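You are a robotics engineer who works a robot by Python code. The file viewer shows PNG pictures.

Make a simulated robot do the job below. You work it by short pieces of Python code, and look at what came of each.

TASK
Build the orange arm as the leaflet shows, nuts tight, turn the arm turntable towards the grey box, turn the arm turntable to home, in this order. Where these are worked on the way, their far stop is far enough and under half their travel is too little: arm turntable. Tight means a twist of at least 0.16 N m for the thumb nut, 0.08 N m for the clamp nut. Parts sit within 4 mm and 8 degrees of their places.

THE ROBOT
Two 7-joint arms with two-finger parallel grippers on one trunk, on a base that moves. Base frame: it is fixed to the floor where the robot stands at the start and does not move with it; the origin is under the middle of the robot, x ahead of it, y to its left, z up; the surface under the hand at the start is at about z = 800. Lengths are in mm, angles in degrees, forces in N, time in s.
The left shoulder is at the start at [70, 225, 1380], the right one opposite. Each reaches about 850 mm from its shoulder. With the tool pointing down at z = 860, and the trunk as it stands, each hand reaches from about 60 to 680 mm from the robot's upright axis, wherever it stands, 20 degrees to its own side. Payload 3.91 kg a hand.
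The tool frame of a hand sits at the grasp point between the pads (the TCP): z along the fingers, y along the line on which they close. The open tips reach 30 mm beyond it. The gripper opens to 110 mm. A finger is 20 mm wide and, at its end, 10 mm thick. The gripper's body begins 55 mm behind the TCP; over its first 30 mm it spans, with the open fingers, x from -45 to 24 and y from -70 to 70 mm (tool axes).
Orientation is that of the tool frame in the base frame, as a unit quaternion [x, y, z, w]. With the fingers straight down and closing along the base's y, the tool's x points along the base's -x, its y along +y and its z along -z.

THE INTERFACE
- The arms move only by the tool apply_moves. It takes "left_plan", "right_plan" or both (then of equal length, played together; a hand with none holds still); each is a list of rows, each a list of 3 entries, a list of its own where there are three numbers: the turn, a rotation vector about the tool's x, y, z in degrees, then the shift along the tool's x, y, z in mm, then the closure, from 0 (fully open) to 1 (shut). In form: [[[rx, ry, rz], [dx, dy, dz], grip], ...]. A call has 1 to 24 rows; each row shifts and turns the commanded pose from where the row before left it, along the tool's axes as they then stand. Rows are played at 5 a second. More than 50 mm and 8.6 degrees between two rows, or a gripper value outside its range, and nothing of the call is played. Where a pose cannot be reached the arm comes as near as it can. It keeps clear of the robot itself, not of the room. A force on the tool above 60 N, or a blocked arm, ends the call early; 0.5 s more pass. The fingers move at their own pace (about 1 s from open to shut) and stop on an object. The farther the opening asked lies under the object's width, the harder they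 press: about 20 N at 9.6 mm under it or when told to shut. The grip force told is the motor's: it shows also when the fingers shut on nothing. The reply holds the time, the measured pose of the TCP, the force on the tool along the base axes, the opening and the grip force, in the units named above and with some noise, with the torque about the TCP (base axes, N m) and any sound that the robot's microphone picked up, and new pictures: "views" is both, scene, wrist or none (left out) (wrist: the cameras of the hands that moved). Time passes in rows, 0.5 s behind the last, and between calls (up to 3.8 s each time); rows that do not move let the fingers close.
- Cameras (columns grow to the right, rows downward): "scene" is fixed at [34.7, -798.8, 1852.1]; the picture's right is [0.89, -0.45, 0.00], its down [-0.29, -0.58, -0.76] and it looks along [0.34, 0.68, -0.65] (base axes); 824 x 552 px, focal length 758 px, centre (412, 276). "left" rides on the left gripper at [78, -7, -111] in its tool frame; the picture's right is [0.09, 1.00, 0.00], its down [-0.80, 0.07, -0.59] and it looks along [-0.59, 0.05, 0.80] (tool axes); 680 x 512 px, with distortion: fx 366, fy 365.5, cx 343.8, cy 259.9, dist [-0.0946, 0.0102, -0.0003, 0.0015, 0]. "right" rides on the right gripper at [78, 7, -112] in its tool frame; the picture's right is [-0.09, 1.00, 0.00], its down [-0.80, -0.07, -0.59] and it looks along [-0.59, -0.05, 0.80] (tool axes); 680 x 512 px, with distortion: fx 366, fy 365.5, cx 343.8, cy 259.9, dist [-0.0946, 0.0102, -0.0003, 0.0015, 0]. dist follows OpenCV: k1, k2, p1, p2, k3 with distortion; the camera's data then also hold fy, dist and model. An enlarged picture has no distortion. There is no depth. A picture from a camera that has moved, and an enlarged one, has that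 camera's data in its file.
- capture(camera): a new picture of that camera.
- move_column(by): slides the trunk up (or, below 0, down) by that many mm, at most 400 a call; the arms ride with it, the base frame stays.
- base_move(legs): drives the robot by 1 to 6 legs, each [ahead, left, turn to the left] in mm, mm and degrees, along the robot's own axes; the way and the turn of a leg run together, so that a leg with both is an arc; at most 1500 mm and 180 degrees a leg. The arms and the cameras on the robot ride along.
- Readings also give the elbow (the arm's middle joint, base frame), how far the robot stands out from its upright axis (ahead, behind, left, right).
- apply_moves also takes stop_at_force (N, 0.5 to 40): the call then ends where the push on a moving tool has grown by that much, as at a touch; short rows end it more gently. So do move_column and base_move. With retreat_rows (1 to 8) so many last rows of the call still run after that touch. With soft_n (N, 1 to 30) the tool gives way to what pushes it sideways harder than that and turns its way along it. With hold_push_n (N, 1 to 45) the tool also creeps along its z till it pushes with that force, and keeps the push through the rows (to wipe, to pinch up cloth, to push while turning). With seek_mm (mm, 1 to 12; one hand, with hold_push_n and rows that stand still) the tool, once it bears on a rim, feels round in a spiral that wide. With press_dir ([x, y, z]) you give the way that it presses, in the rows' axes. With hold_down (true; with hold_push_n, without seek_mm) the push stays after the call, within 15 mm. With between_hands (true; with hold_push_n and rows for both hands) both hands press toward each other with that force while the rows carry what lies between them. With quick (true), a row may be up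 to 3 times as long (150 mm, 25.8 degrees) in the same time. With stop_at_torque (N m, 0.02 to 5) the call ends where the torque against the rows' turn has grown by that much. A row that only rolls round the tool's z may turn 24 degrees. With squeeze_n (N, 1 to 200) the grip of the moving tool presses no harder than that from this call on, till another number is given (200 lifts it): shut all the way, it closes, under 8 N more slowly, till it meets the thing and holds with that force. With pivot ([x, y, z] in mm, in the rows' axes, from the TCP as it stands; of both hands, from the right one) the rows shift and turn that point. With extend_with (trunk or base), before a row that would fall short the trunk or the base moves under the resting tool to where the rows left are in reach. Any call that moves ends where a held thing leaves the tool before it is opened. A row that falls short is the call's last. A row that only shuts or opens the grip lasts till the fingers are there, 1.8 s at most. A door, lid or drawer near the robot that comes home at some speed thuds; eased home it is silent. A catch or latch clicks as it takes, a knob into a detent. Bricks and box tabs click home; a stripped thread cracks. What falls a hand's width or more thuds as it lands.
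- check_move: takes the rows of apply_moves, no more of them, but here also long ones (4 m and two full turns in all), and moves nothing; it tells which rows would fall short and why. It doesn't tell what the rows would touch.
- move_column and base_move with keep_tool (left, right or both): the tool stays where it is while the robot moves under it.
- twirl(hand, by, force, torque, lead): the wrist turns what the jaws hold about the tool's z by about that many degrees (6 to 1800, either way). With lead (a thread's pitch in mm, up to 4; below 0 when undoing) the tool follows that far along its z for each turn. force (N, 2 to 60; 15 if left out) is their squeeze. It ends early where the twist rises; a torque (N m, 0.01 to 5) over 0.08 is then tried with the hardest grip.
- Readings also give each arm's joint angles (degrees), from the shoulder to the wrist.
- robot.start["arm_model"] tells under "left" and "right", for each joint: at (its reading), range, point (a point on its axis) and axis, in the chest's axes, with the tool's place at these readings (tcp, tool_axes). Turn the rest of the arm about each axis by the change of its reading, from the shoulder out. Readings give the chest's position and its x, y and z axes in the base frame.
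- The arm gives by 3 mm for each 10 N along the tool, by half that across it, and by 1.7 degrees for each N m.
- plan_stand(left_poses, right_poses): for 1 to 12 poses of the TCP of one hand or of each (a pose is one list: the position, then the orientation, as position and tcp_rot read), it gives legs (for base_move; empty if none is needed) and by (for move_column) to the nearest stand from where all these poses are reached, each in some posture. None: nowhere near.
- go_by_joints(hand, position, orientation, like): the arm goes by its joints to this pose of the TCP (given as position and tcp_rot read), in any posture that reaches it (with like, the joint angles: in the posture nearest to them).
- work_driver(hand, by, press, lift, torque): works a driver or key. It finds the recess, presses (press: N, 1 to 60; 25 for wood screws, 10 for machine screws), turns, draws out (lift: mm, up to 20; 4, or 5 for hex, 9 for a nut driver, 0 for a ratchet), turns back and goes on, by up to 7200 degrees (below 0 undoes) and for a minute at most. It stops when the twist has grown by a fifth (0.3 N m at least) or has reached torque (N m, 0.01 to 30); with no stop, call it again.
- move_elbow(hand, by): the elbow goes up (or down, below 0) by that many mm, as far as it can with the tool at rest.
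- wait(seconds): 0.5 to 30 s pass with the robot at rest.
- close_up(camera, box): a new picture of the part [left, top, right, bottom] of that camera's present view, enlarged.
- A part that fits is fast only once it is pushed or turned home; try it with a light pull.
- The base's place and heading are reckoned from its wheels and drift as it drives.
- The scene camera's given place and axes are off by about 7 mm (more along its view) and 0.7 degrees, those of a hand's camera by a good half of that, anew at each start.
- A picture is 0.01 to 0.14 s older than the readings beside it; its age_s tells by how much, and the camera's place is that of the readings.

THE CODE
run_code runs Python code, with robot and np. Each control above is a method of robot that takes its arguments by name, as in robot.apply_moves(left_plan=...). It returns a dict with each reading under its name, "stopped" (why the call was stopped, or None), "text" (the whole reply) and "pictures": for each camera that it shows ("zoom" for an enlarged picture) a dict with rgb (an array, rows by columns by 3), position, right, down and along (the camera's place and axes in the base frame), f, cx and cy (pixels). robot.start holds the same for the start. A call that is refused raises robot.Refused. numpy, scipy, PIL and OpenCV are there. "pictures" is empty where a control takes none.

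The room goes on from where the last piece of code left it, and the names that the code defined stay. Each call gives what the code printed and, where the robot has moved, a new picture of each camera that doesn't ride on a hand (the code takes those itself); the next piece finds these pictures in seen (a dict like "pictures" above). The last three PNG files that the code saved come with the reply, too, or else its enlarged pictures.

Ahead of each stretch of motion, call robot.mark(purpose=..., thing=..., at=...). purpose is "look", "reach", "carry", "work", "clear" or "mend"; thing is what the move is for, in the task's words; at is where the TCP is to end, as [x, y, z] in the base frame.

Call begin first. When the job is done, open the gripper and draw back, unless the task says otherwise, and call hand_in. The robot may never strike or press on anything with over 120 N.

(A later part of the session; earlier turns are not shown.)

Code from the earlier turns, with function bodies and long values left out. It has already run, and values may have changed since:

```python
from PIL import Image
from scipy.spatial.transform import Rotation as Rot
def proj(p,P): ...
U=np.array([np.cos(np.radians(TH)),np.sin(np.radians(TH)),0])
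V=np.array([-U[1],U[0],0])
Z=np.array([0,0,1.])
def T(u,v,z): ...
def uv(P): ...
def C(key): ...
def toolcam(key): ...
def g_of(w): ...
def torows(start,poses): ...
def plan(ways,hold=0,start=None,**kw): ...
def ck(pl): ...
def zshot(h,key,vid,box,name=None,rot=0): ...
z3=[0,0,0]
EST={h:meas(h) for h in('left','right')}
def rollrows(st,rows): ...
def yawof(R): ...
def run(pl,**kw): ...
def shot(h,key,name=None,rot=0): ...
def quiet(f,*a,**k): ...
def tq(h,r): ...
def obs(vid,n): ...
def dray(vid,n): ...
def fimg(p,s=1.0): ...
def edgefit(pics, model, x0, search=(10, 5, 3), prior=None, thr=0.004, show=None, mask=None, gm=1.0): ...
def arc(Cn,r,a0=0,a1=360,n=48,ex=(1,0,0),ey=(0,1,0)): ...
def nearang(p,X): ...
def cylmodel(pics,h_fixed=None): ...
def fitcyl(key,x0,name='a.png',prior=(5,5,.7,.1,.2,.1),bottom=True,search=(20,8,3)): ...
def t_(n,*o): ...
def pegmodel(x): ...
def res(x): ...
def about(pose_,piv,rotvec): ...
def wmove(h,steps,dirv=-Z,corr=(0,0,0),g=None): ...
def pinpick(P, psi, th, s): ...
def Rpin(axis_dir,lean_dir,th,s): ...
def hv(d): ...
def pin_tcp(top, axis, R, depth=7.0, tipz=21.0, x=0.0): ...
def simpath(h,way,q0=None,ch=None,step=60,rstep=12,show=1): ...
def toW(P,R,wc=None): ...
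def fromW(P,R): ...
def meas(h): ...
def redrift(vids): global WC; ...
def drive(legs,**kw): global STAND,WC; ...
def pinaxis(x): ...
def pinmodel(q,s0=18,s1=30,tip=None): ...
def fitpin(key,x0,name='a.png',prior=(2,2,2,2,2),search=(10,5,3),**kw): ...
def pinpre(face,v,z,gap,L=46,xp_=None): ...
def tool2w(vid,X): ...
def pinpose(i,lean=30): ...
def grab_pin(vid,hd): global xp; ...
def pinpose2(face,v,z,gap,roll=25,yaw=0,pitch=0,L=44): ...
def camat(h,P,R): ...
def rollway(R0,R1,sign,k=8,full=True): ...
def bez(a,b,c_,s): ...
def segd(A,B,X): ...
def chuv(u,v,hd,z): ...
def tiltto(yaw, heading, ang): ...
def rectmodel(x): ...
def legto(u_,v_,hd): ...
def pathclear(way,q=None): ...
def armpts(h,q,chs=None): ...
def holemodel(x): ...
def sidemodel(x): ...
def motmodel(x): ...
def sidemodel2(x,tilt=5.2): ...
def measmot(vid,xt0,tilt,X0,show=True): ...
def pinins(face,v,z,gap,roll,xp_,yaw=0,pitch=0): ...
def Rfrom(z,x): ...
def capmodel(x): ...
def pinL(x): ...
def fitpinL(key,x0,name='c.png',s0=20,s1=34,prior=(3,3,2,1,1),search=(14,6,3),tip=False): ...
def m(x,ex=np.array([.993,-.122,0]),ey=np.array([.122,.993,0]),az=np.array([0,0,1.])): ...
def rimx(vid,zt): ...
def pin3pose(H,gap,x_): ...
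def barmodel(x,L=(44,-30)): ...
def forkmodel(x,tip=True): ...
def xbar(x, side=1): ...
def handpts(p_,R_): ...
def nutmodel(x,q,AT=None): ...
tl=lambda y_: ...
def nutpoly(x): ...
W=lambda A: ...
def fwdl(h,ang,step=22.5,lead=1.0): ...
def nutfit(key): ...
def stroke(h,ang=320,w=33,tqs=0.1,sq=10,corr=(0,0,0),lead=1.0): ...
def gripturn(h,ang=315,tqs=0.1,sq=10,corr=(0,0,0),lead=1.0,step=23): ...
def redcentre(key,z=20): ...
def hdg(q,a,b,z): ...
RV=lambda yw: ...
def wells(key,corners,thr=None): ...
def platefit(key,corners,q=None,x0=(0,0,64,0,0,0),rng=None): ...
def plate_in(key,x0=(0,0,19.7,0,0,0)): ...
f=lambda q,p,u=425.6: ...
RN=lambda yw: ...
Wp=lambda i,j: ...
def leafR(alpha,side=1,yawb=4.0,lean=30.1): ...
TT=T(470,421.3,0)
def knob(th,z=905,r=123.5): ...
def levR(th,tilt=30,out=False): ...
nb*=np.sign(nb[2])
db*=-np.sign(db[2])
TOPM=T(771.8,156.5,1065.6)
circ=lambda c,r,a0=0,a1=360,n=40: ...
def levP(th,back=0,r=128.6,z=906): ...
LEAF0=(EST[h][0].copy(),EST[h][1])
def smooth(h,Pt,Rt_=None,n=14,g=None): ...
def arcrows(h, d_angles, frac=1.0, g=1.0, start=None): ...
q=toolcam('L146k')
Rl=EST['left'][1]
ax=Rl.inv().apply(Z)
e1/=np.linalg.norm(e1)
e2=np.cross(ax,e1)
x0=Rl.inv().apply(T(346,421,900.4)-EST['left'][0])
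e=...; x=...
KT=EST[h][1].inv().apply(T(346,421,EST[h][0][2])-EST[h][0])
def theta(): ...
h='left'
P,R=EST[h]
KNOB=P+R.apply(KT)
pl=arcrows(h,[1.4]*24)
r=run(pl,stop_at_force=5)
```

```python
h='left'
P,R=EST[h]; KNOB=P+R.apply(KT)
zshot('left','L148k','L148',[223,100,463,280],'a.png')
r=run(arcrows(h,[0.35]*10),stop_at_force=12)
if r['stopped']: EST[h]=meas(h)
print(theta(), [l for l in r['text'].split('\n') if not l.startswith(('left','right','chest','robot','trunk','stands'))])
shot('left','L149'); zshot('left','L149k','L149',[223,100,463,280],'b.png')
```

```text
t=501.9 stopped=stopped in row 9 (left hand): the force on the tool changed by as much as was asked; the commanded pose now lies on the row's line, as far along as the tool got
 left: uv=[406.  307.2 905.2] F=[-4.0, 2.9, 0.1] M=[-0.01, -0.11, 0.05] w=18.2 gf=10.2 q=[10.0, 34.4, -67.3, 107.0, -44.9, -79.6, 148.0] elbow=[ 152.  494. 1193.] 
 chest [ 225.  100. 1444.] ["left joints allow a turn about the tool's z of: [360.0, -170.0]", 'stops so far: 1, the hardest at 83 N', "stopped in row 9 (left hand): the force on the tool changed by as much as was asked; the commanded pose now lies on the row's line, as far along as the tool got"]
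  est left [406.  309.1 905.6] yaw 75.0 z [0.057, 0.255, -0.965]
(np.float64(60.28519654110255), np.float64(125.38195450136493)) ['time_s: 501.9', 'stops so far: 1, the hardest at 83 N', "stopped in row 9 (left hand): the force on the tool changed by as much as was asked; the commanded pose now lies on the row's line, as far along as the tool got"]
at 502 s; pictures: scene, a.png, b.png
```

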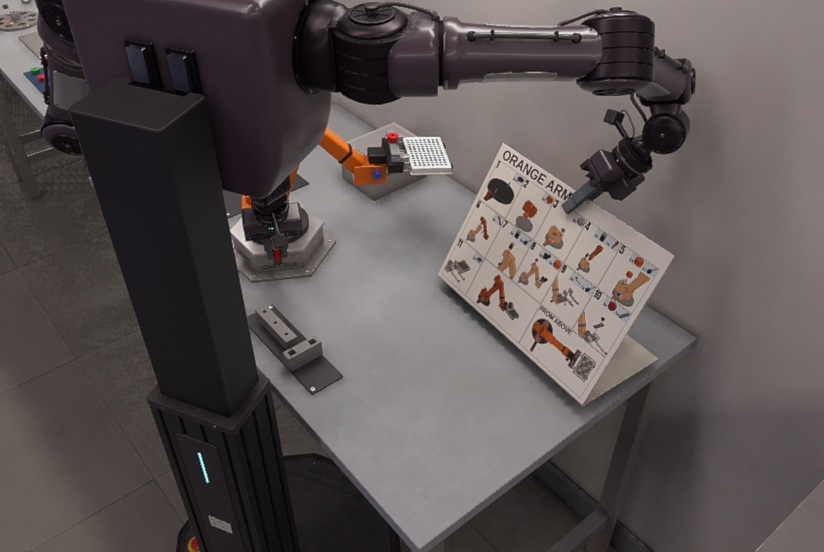

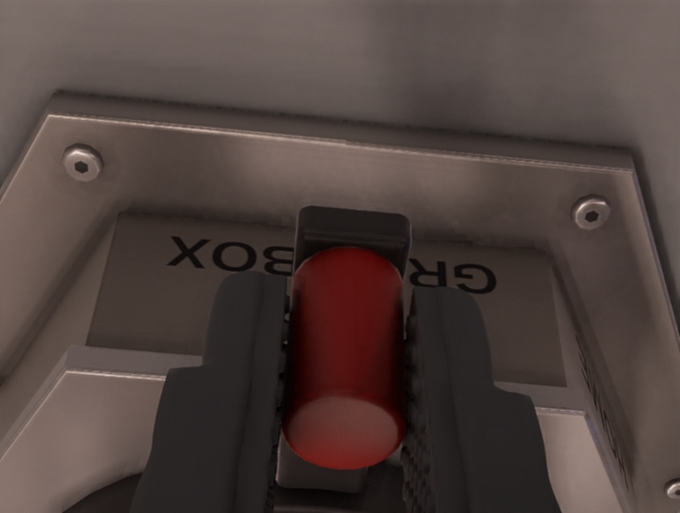

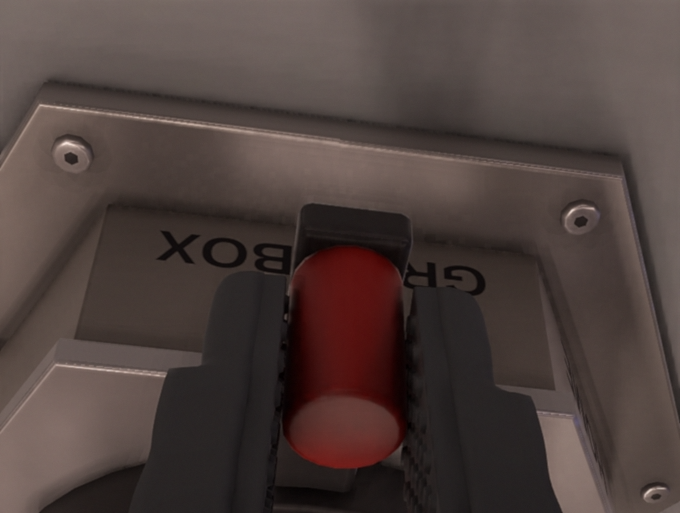

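```python
h='left'
robot.mark(purpose='work',thing='arm turntable',at=levP(0).tolist())
P,R=EST[h]; d=uv(P)-uv(TT); th0=np.degrees(np.arctan2(d[1],d[0]))+180; r0=np.hypot(d[0],d[1]); y0=yawof(R); print(th0,r0,y0)
def backposes(ths):
    out=[]
    for t in ths:
        s=(th0-t)/th0; out.append((knob(t,P[2]+0.8*s,r0+(128.4-r0)*s),Rot.from_euler('z',(12-y0)*s,degrees=True)*R,1.0))
    return out
ths=th0-np.cumsum([0.8,1.6]+[2.4]*21+[1.8]); print(ths[-1])
r=run({'left_plan':torows(EST[h],backposes(ths))},stop_at_force=16)
if r['stopped']: EST[h]=meas(h)
print(theta(), [l for l in r['text'].split('\n') if not l.startswith(('left','right','chest','robot','trunk','stands'))])
if not r['stopped']:
    ths=np.arange(ths[-1]-1.0,-2.6,-0.7)
    r=run({'left_plan':torows(EST[h],backposes(ths))},stop_at_force=6)
    if r['stopped']: EST[h]=meas(h)
    print(theta(), [l for l in r['text'].split('\n') if not l.startswith(('left','right','chest','robot','trunk','stands'))])
shot('left','L150'); zshot('left','L150k','L150',[223,100,463,280],'b.png'); zshot('scene','Sf150','S',[305,195,415,285],'sf.png')
```

```text
60.310978111781324 129.2045528988754 75.04045628648402
5.710978111781344
t=507.4 stopped=None
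 left: uv=[344.5 404.3 906.7] F=[-0.1, -2.3, 0.3] M=[-0.28, -0.04, -0.1] w=17.9 gf=10.3 q=[51.2, 63.2, -122.3, 117.4, -7.8, -43.0, 88.8] elbow=[ 150.  610. 1345.] 
 chest [ 225.  100. 1445.] ["left joints allow a turn about the tool's z of: [270.0, -90.0]", 'stops so far: 1, the hardest at 83 N']
  est left [342.6 407.5 906.5] yaw 18.2 z [0.248, 0.088, -0.965]
(np.float64(6.709911140209215), np.float64(124.01547301992457)) ['time_s: 507.4', 'stops so far: 1, the hardest at 83 N']
t=510.3 stopped=stopped in row 11 (left hand): the force on the tool changed by as much as was asked; the commanded pose now lies on the row's line, as far along as the tool got
 left: uv=[343.9 419.3 906.9] F=[1.5, -1.7, 0.4] M=[-0.12, -0.07, -0.05] w=17.9 gf=10.5 q=[51.2, 66.4, -120.9, 116.8, -8.7, -37.5, 79.1] elbow=[ 137.  615. 1353.] 
 chest [ 225.  102. 1445.] ["left joints allow a turn about the tool's z of: [260.0, -100.0]", 'heard: click', 'stops so far: 1, the hardest at 83 N', "stopped in row 11 (left hand): the force on the tool changed by as much as was asked; the commanded pose now lies on the row's line, as far along as the tool got"]
  est left [342.3 421.2 906.6] yaw 10.1 z [0.264, 0.047, -0.963]
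(np.float64(0.18100225287605554), np.float64(123.87599462570154)) ['time_s: 510.3', 'heard: click', 'stops so far: 1, the hardest at 83 N', "stopped in row 11 (left hand): the force on the tool changed by as much as was asked; the commanded pose now lies on the row's line, as far along as the tool got"]
at 510 s; pictures: scene, b.png, sf.png
```

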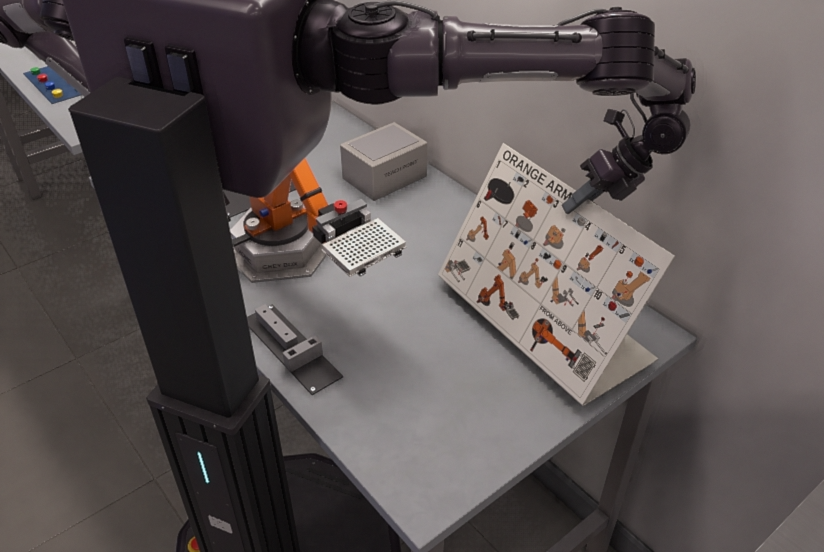

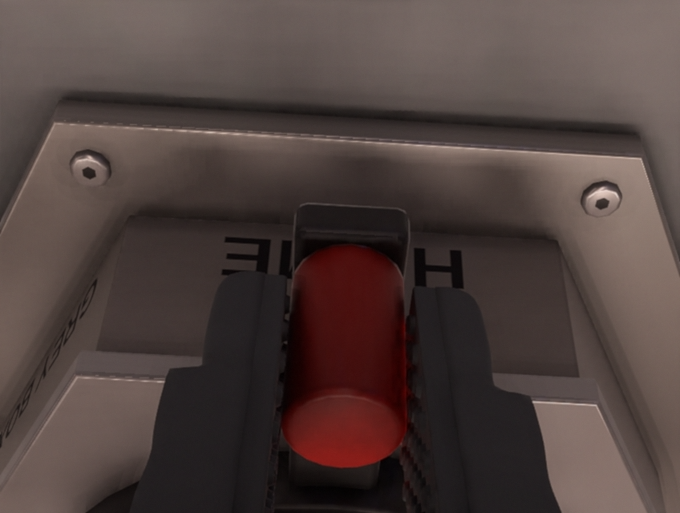

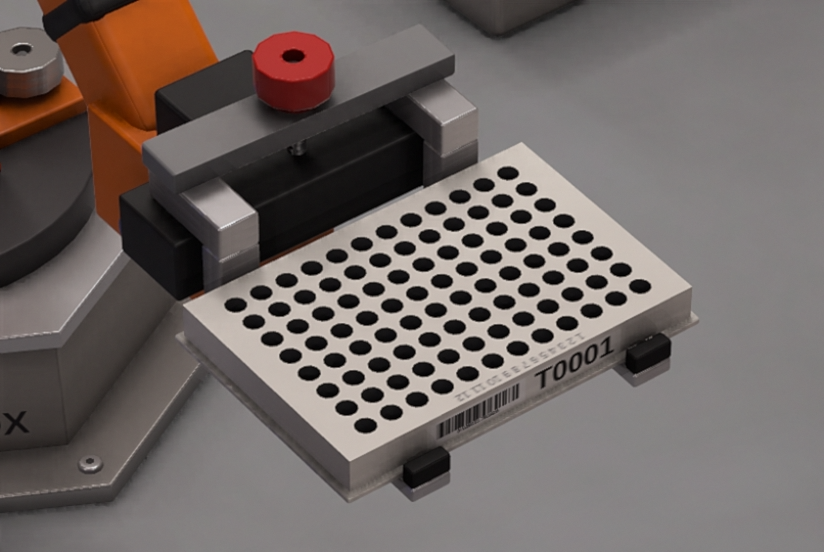

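```python
robot.mark(purpose='carry',thing='leaflet',at=LEAF0[0].tolist())
r=quiet(run,{'left_plan':[[z3,z3,g_of(40)]]},squeeze_n=200); tq('left',r)
pl=smooth('right',LEAF0[0]-U*1+Z*16,LEAF0[1],n=15)
P,R=EST['left']
pl.update(smooth('left',P-R.apply([0,0,150])-U*12,n=15,g=g_of(40)))
for i,row in enumerate(pl['left_plan']): row[2]=g_of(40+max(0,i-5)*4)
if ck(pl): r=run(pl)
shot('right','R151','r151.png'); zshot('scene','Sl151w','S',[350,90,560,345],'c.png')
```

```text
511.8 yaw 10.3 F [0.1, 0.8, 1.0] M [0.01, 0.01, -0.01] w 39.8 0.1 None
15 left hand would fall short: row 13, 14 (row 13: joint 4 at its end ; short by 5.0 mm and 0.0 degrees; another posture of the arm reaches the last pose
at 512 s; pictures: scene, r151.png, c.png
```

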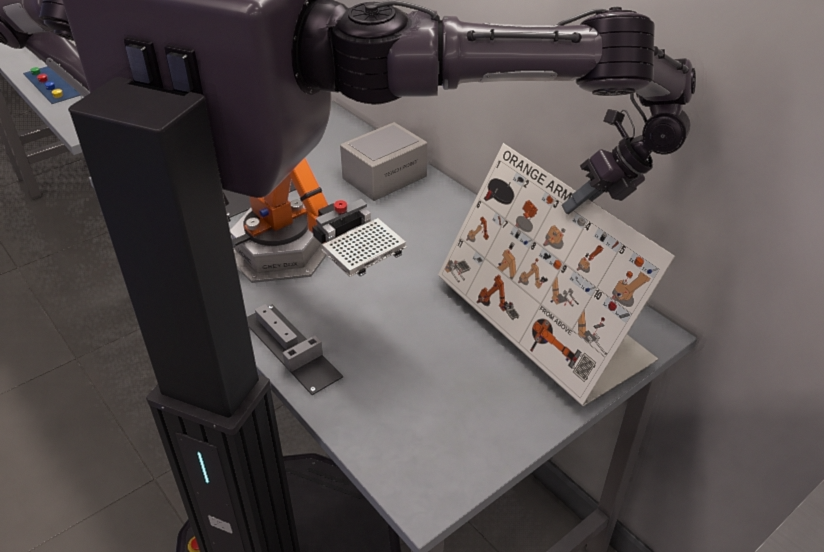

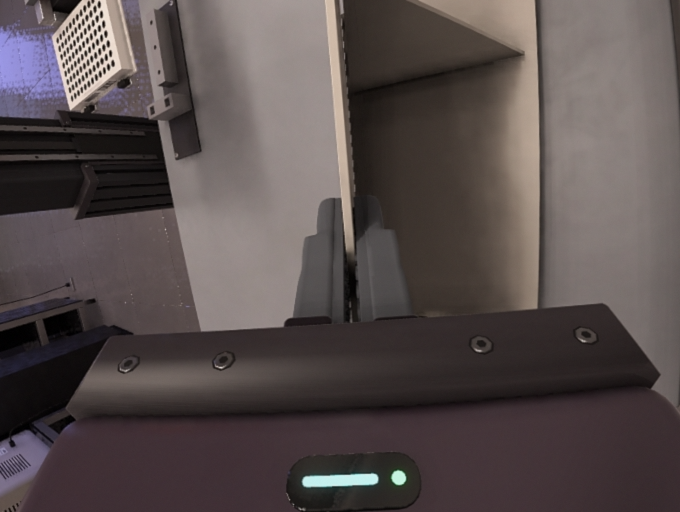

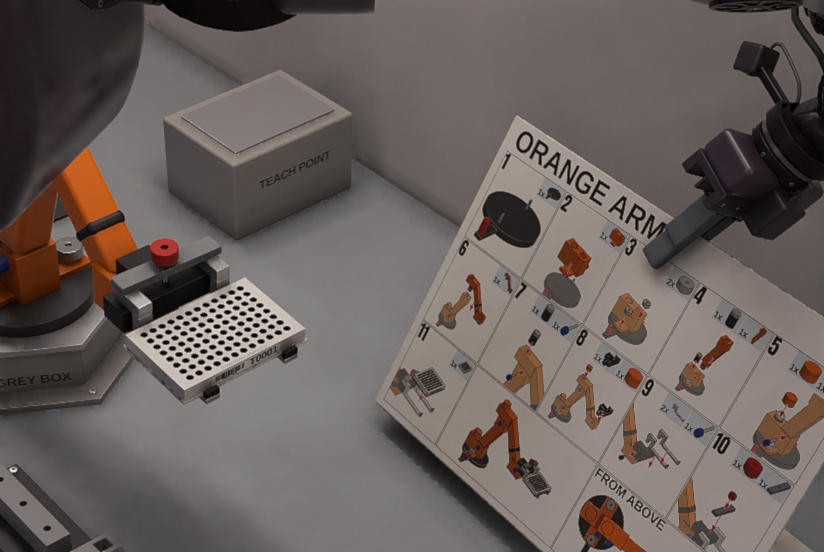

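```python
pl=smooth('right',LEAF0[0]-U*1+Z*16,LEAF0[1],n=15)
P,R=EST['left']
pl.update(smooth('left',P-R.apply([0,0,115])-U*8+V*10,n=15,g=g_of(40)))
for i,row in enumerate(pl['left_plan']): row[2]=g_of(40+max(0,i-6)*6)
if ck(pl): r=run(pl)
shot('right','R151','r151.png'); zshot('scene','Sl151w','S',[350,90,560,345],'c.png')
```

```text
15 every row is in reach
t=515.7 stopped=None
 right: uv=[ 766.8  149.6 1071.6] F=[-0.1, -0.5, -2.4] M=[0.02, -0.12, -0.02] w=2.6 gf=20.2 q=[82.2, 49.3, -107.1, 76.6, -55.6, 36.9, -108.6] elbow=[ 668. -155. 1410.]
 left: uv=[ 304.5  431.  1016.7] F=[0.3, 0.3, -0.4] M=[0.0, 0.01, 0.0] w=87.8 gf=0.0 q=[56.0, 91.3, -116.3, 139.1, -20.5, -39.2, 75.6] elbow=[  38.  600. 1432.] 
 chest [ 224.  104. 1444.] ["left joints allow a turn about the tool's z of: [240.0, -90.0]", "right joints allow a turn about the tool's z of: [290.0, -80.0]", 'stops so far: 1, the hardest at 83 N']
  est right [ 766.2  153.2 1071.6] yaw -82.6 z [-0.503, 0.358, -0.786]
  est left [ 302.5  432.5 1016.6] yaw 10.4 z [0.259, 0.057, -0.964]
at 516 s; pictures: scene, r151.png, c.png
```

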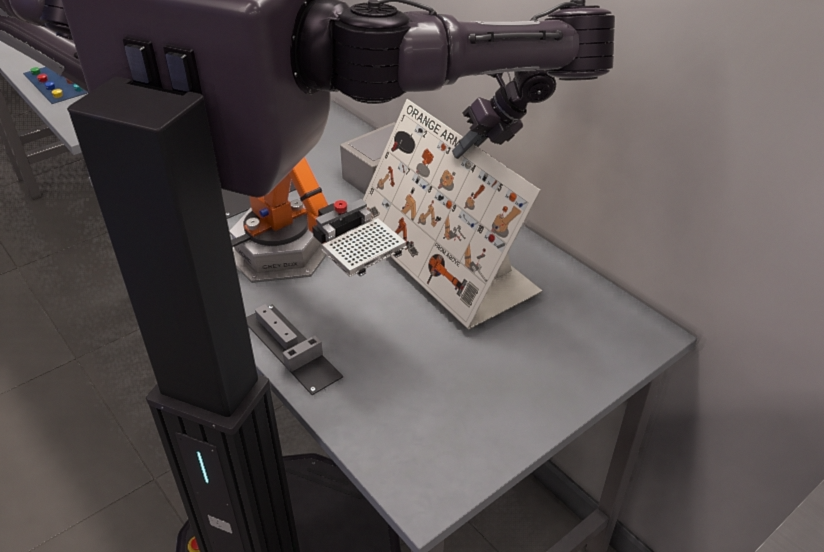

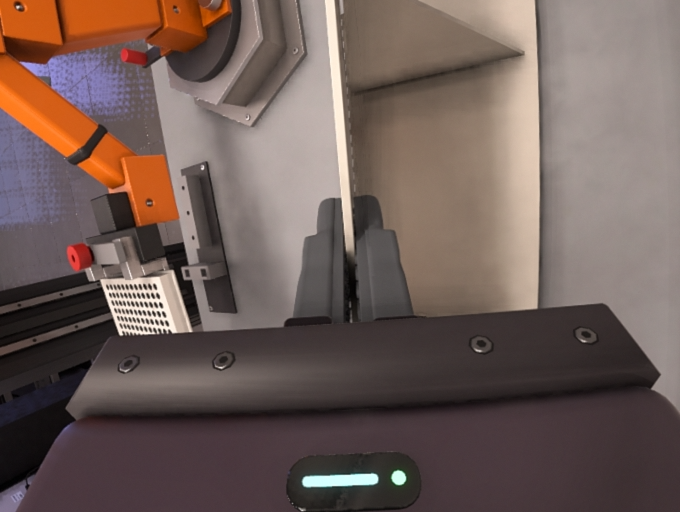

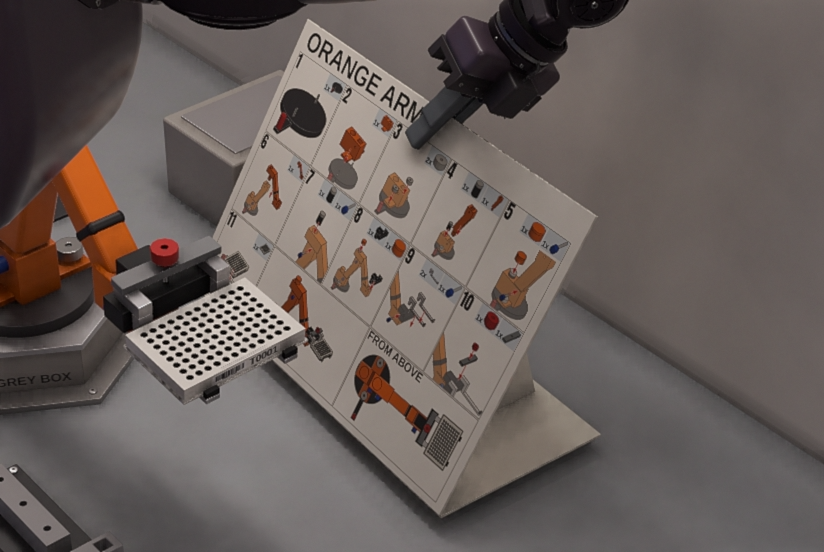

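```python
h='right'
r=run(wmove(h,[5,4,3,2,1.2,0.8],dirv=-Z),stop_at_force=4)
if r['stopped']: EST[h]=meas(h)
print(uv(EST[h][0])-uv(LEAF0[0]))
zshot('scene','Sl152w','S',[350,90,560,345],'c.png')
```

```text
t=517.2 stopped=None
 right: uv=[ 765.4  149.6 1057.6] F=[-0.3, -0.4, -2.1] M=[0.03, -0.11, -0.02] w=2.6 gf=19.8 q=[80.4, 48.3, -107.3, 75.2, -54.1, 36.8, -109.1] elbow=[ 674. -153. 1403.] 
 chest [ 224.  104. 1444.] ["right joints allow a turn about the tool's z of: [300.0, -80.0]", 'stops so far: 1, the hardest at 83 N']
  est right [ 765.9  153.2 1056.1] yaw -82.6 z [-0.503, 0.358, -0.786]
[-0.55 -0.11  0.52]
at 517 s; pictures: scene, c.png
```

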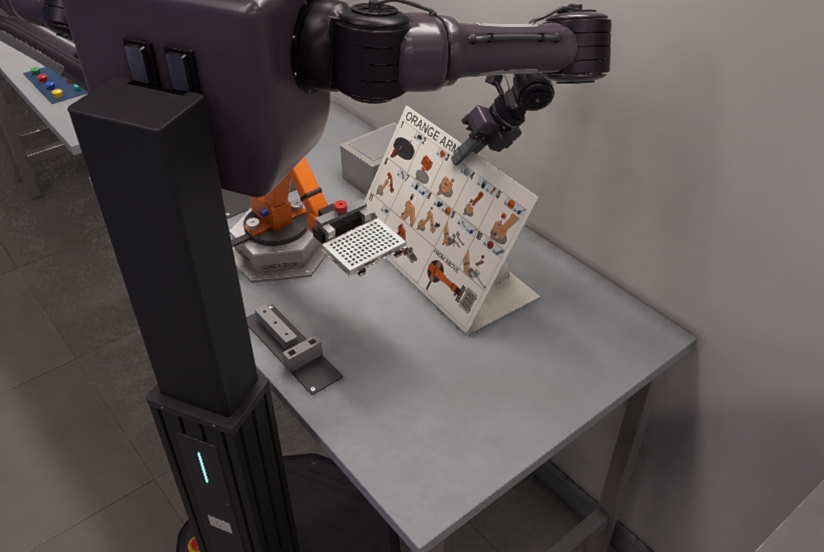

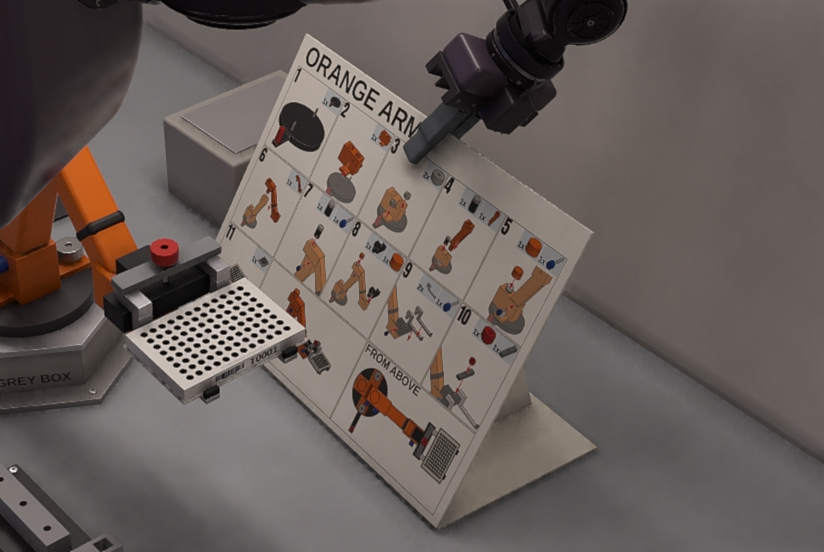

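```python
h='right'
r=quiet(run,wmove(h,[1.6,0],dirv=-Z)); tq(h,r)
robot.mark(purpose='clear',thing='leaflet',at=T(640,30,1160).tolist())
r=quiet(run,{'right_plan':[[z3,z3,g_of(36)]]}); tq(h,r)
P,R=EST[h]; zt=R.apply([0,0,1])
way=[(P-zt*52,R,g_of(40)),(P-zt*52+Z*45-U*15-V*12,R,g_of(55)),(T(660,30,1160),leafR(12,1,4.6,14),g_of(90))]
pl=plan({h:way},rad=18,step=22,rstep=6)
for i in range(len(pl['right_plan'])):
    p_,R_=rollrows(EST[h],pl['right_plan'][:i+1]); w=110*(1-pl['right_plan'][i][2]); tip=p_+R_.apply([0,w/2,30])
    print(i,uv(p_).round(0),round(w),'rear tip: off plane',round((tip-TOPM)@nb+2,1),'below edge',round((tip-TOPM)@db,1),'z',tip[2].round(0))
ok=ck(pl)
```

```text
517.8 yaw -82.5 F [-0.3, 0.8, 1.0] M [0.15, -0.13, -0.05] w 2.6 19.9 None
519.4 yaw -82.5 F [-0.2, -1.0, -0.1] M [0.0, 0.0, -0.03] w 35.9 0.0 None
0 [ 771.  148. 1064.] 37 rear tip: off plane -17.3 below edge 28.5 z 1031.0
1 [ 780.  139. 1080.] 38 rear tip: off plane -18.1 below edge 10.1 z 1047.0
2 [ 785.  130. 1097.] 40 rear tip: off plane -15.7 below edge -7.2 z 1063.0
3 [ 782.  124. 1115.] 46 rear tip: off plane -7.6 below edge -21.6 z 1080.0
4 [ 775.  119. 1133.] 53 rear tip: off plane 3.6 below edge -33.6 z 1096.0
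5 [ 763.  110. 1142.] 58 rear tip: off plane 14.6 below edge -36.8 z 1104.0
6 [ 748.   97. 1145.] 63 rear tip: off plane 25.3 below edge -32.8 z 1106.0
7 [ 731.   85. 1148.] 68 rear tip: off plane 36.2 below edge -28.7 z 1108.0
8 [ 715.   73. 1151.] 73 rear tip: off plane 47.0 below edge -24.8 z 1111.0
9 [ 699.   60. 1153.] 78 rear tip: off plane 58.0 below edge -21.2 z 1113.0
10 [ 683.   48. 1156.] 83 rear tip: off plane 69.0 below edge -17.9 z 1116.0
11 [ 667.   36. 1159.] 88 rear tip: off plane 80.2 below edge -14.8 z 1119.0
12 [ 660.   30. 1160.] 90 rear tip: off plane 85.3 below edge -13.5 z 1121.0
13 every row is in reach
at 519 s; pictures: scene
```

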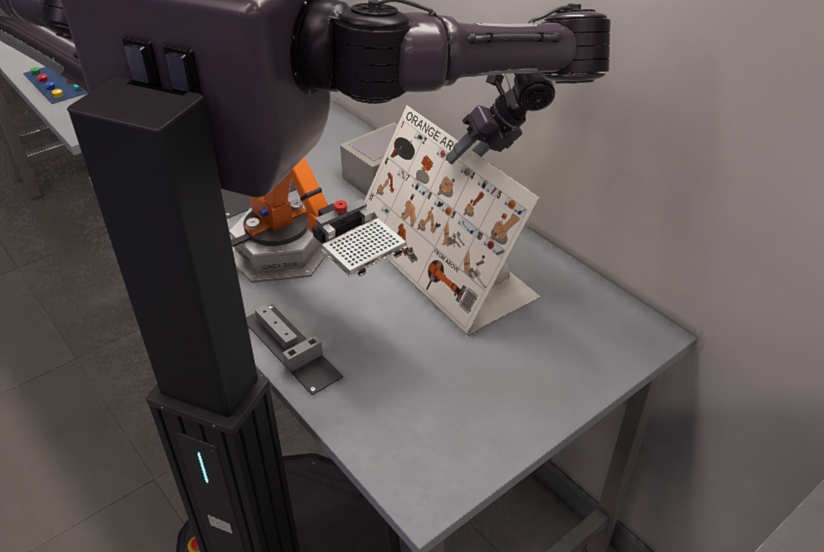

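```python
r=run(pl)
shot('right','R153','r153.png'); shot('left','L153','l153.png'); zshot('scene','Sf153','S',[215,140,425,290],'c.png')
```

```text
t=522.9 stopped=None
 right: uv=[ 658.    27.6 1160.8] F=[-0.7, 0.2, -0.3] M=[0.01, 0.0, 0.0] w=92.6 gf=0.0 q=[96.8, 80.3, -103.5, 123.5, -75.3, 13.5, -102.0] elbow=[ 586. -289. 1450.] 
 chest [ 223.  103. 1446.] ["right joints allow a turn about the tool's z of: [270.0, -70.0]", 'stops so far: 1, the hardest at 83 N']
  est right [ 659.3   30.3 1160.4] yaw -82.6 z [-0.262, 0.175, -0.949]
at 523 s; pictures: scene, r153.png, l153.png, c.png
```

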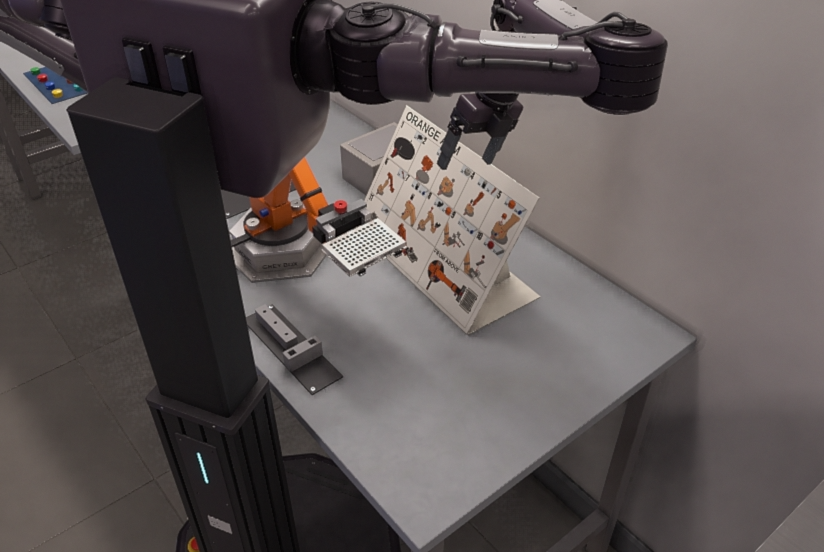

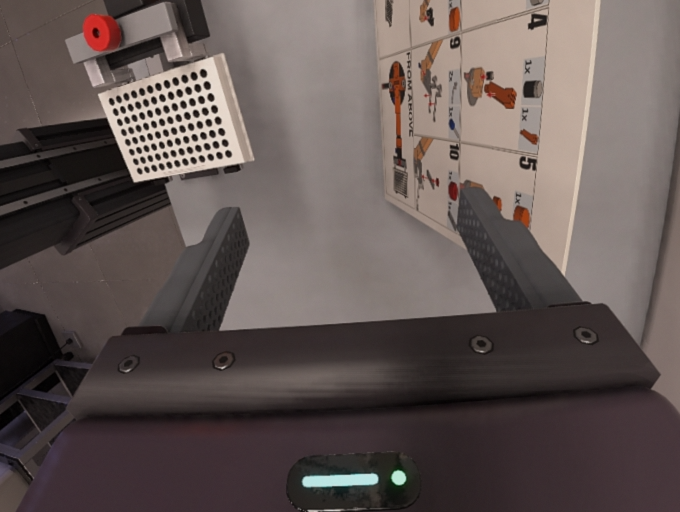

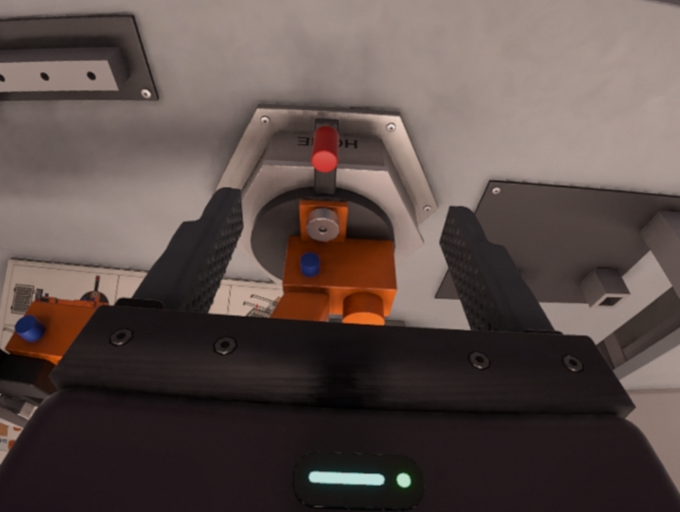

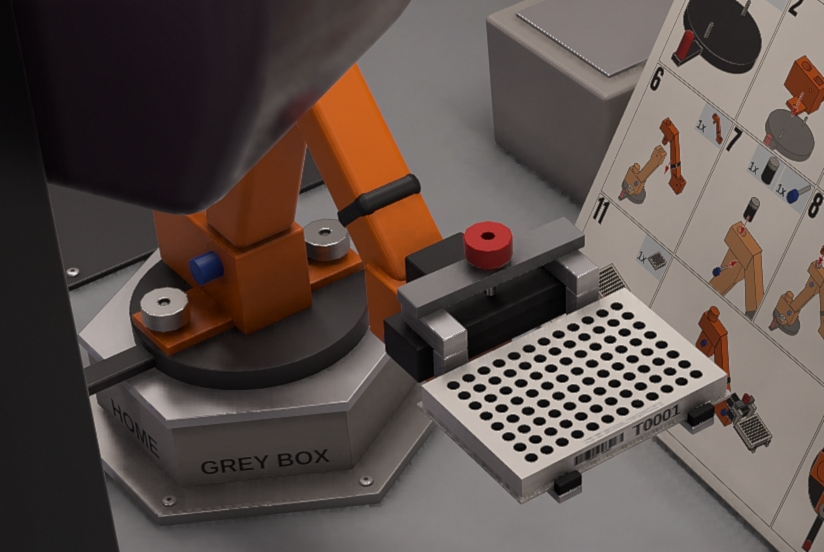

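```python
q=C('L153'); u_,v_=proj(q,T(346,421,900.4)); zshot('left','L153k','L153',[int(u_-50),int(v_-60),int(u_+50),int(v_+30)]); q=C('L153k')
x,e,nn_=edgefit([q],lambda x:[circ(T(x[0],x[1],x[2]),x[3])],[346,421,900.4,8.3],prior=(5,5,.3,.5),search=(14,6,3)); print('knob',x.round(1),'theta',np.degrees(np.arctan2(421.3-x[1],470-x[0])).round(2))
s0=np.asarray(robot.start['pictures']['scene']['rgb']).astype(np.uint8); s1=np.asarray(robot.capture(camera='scene')['pictures']['scene']['rgb']).astype(np.uint8)
Image.fromarray(np.dstack([s0.mean(2),s1.mean(2),s1.mean(2)]).astype(np.uint8)[80:420,200:660]).resize((1150,850)).save('d.png')
zshot('left','L153p','L153',[0,200,400,380],'a.png'); zshot('right','R153p','R153',[50,0,280,200],'b.png')
```

```text
knob [346.6 420.6 900.4   8.2] theta 0.33
at 523 s; pictures: d.png, a.png, b.png
```

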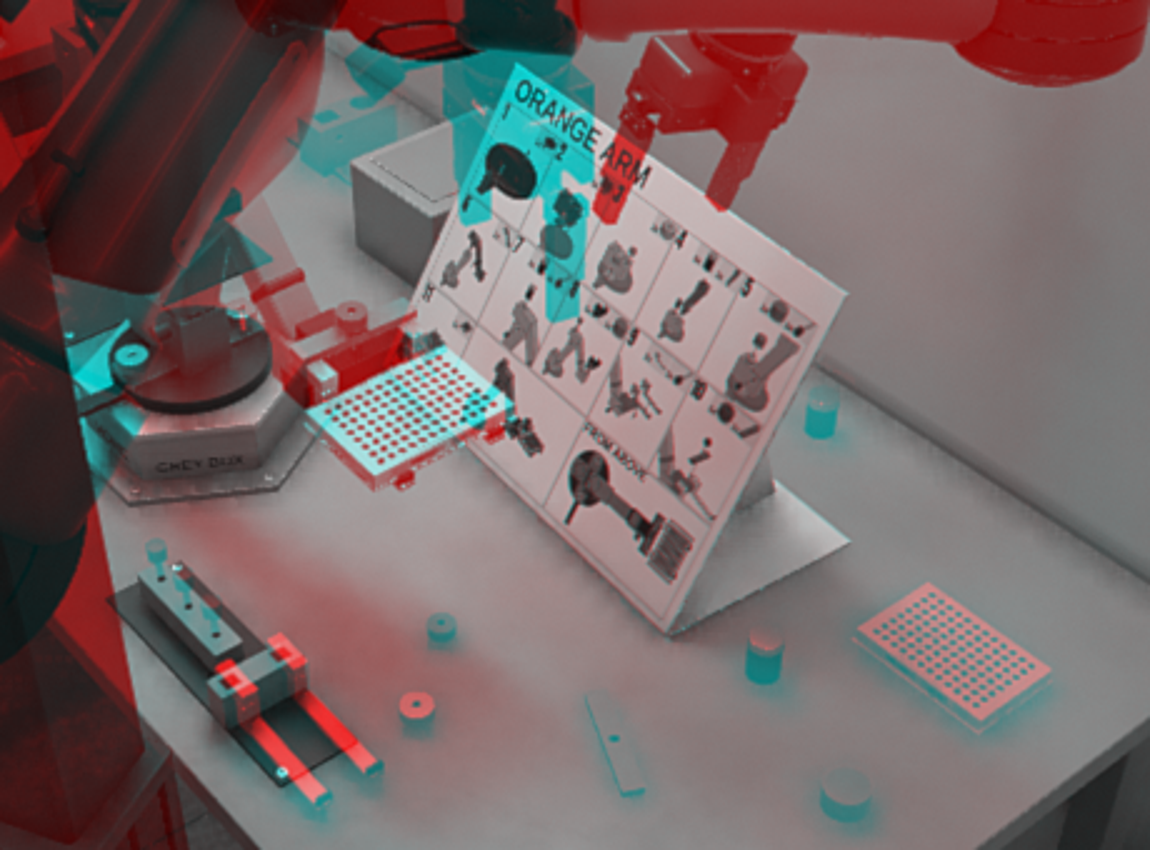

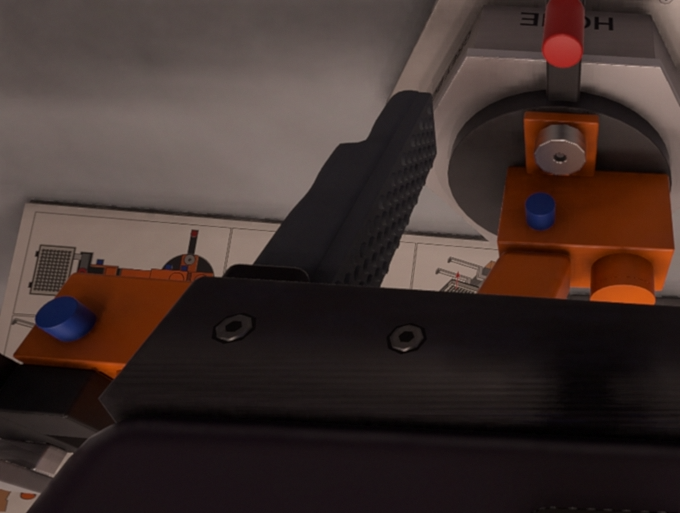

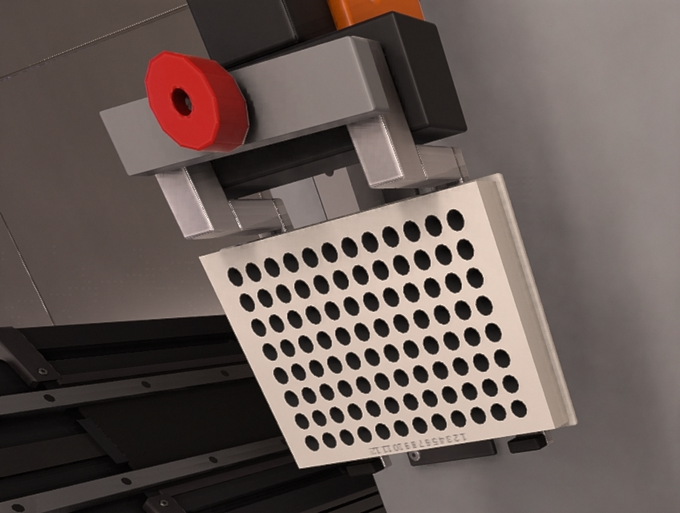

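Request:
hand_in()

```text
Handed in.
```

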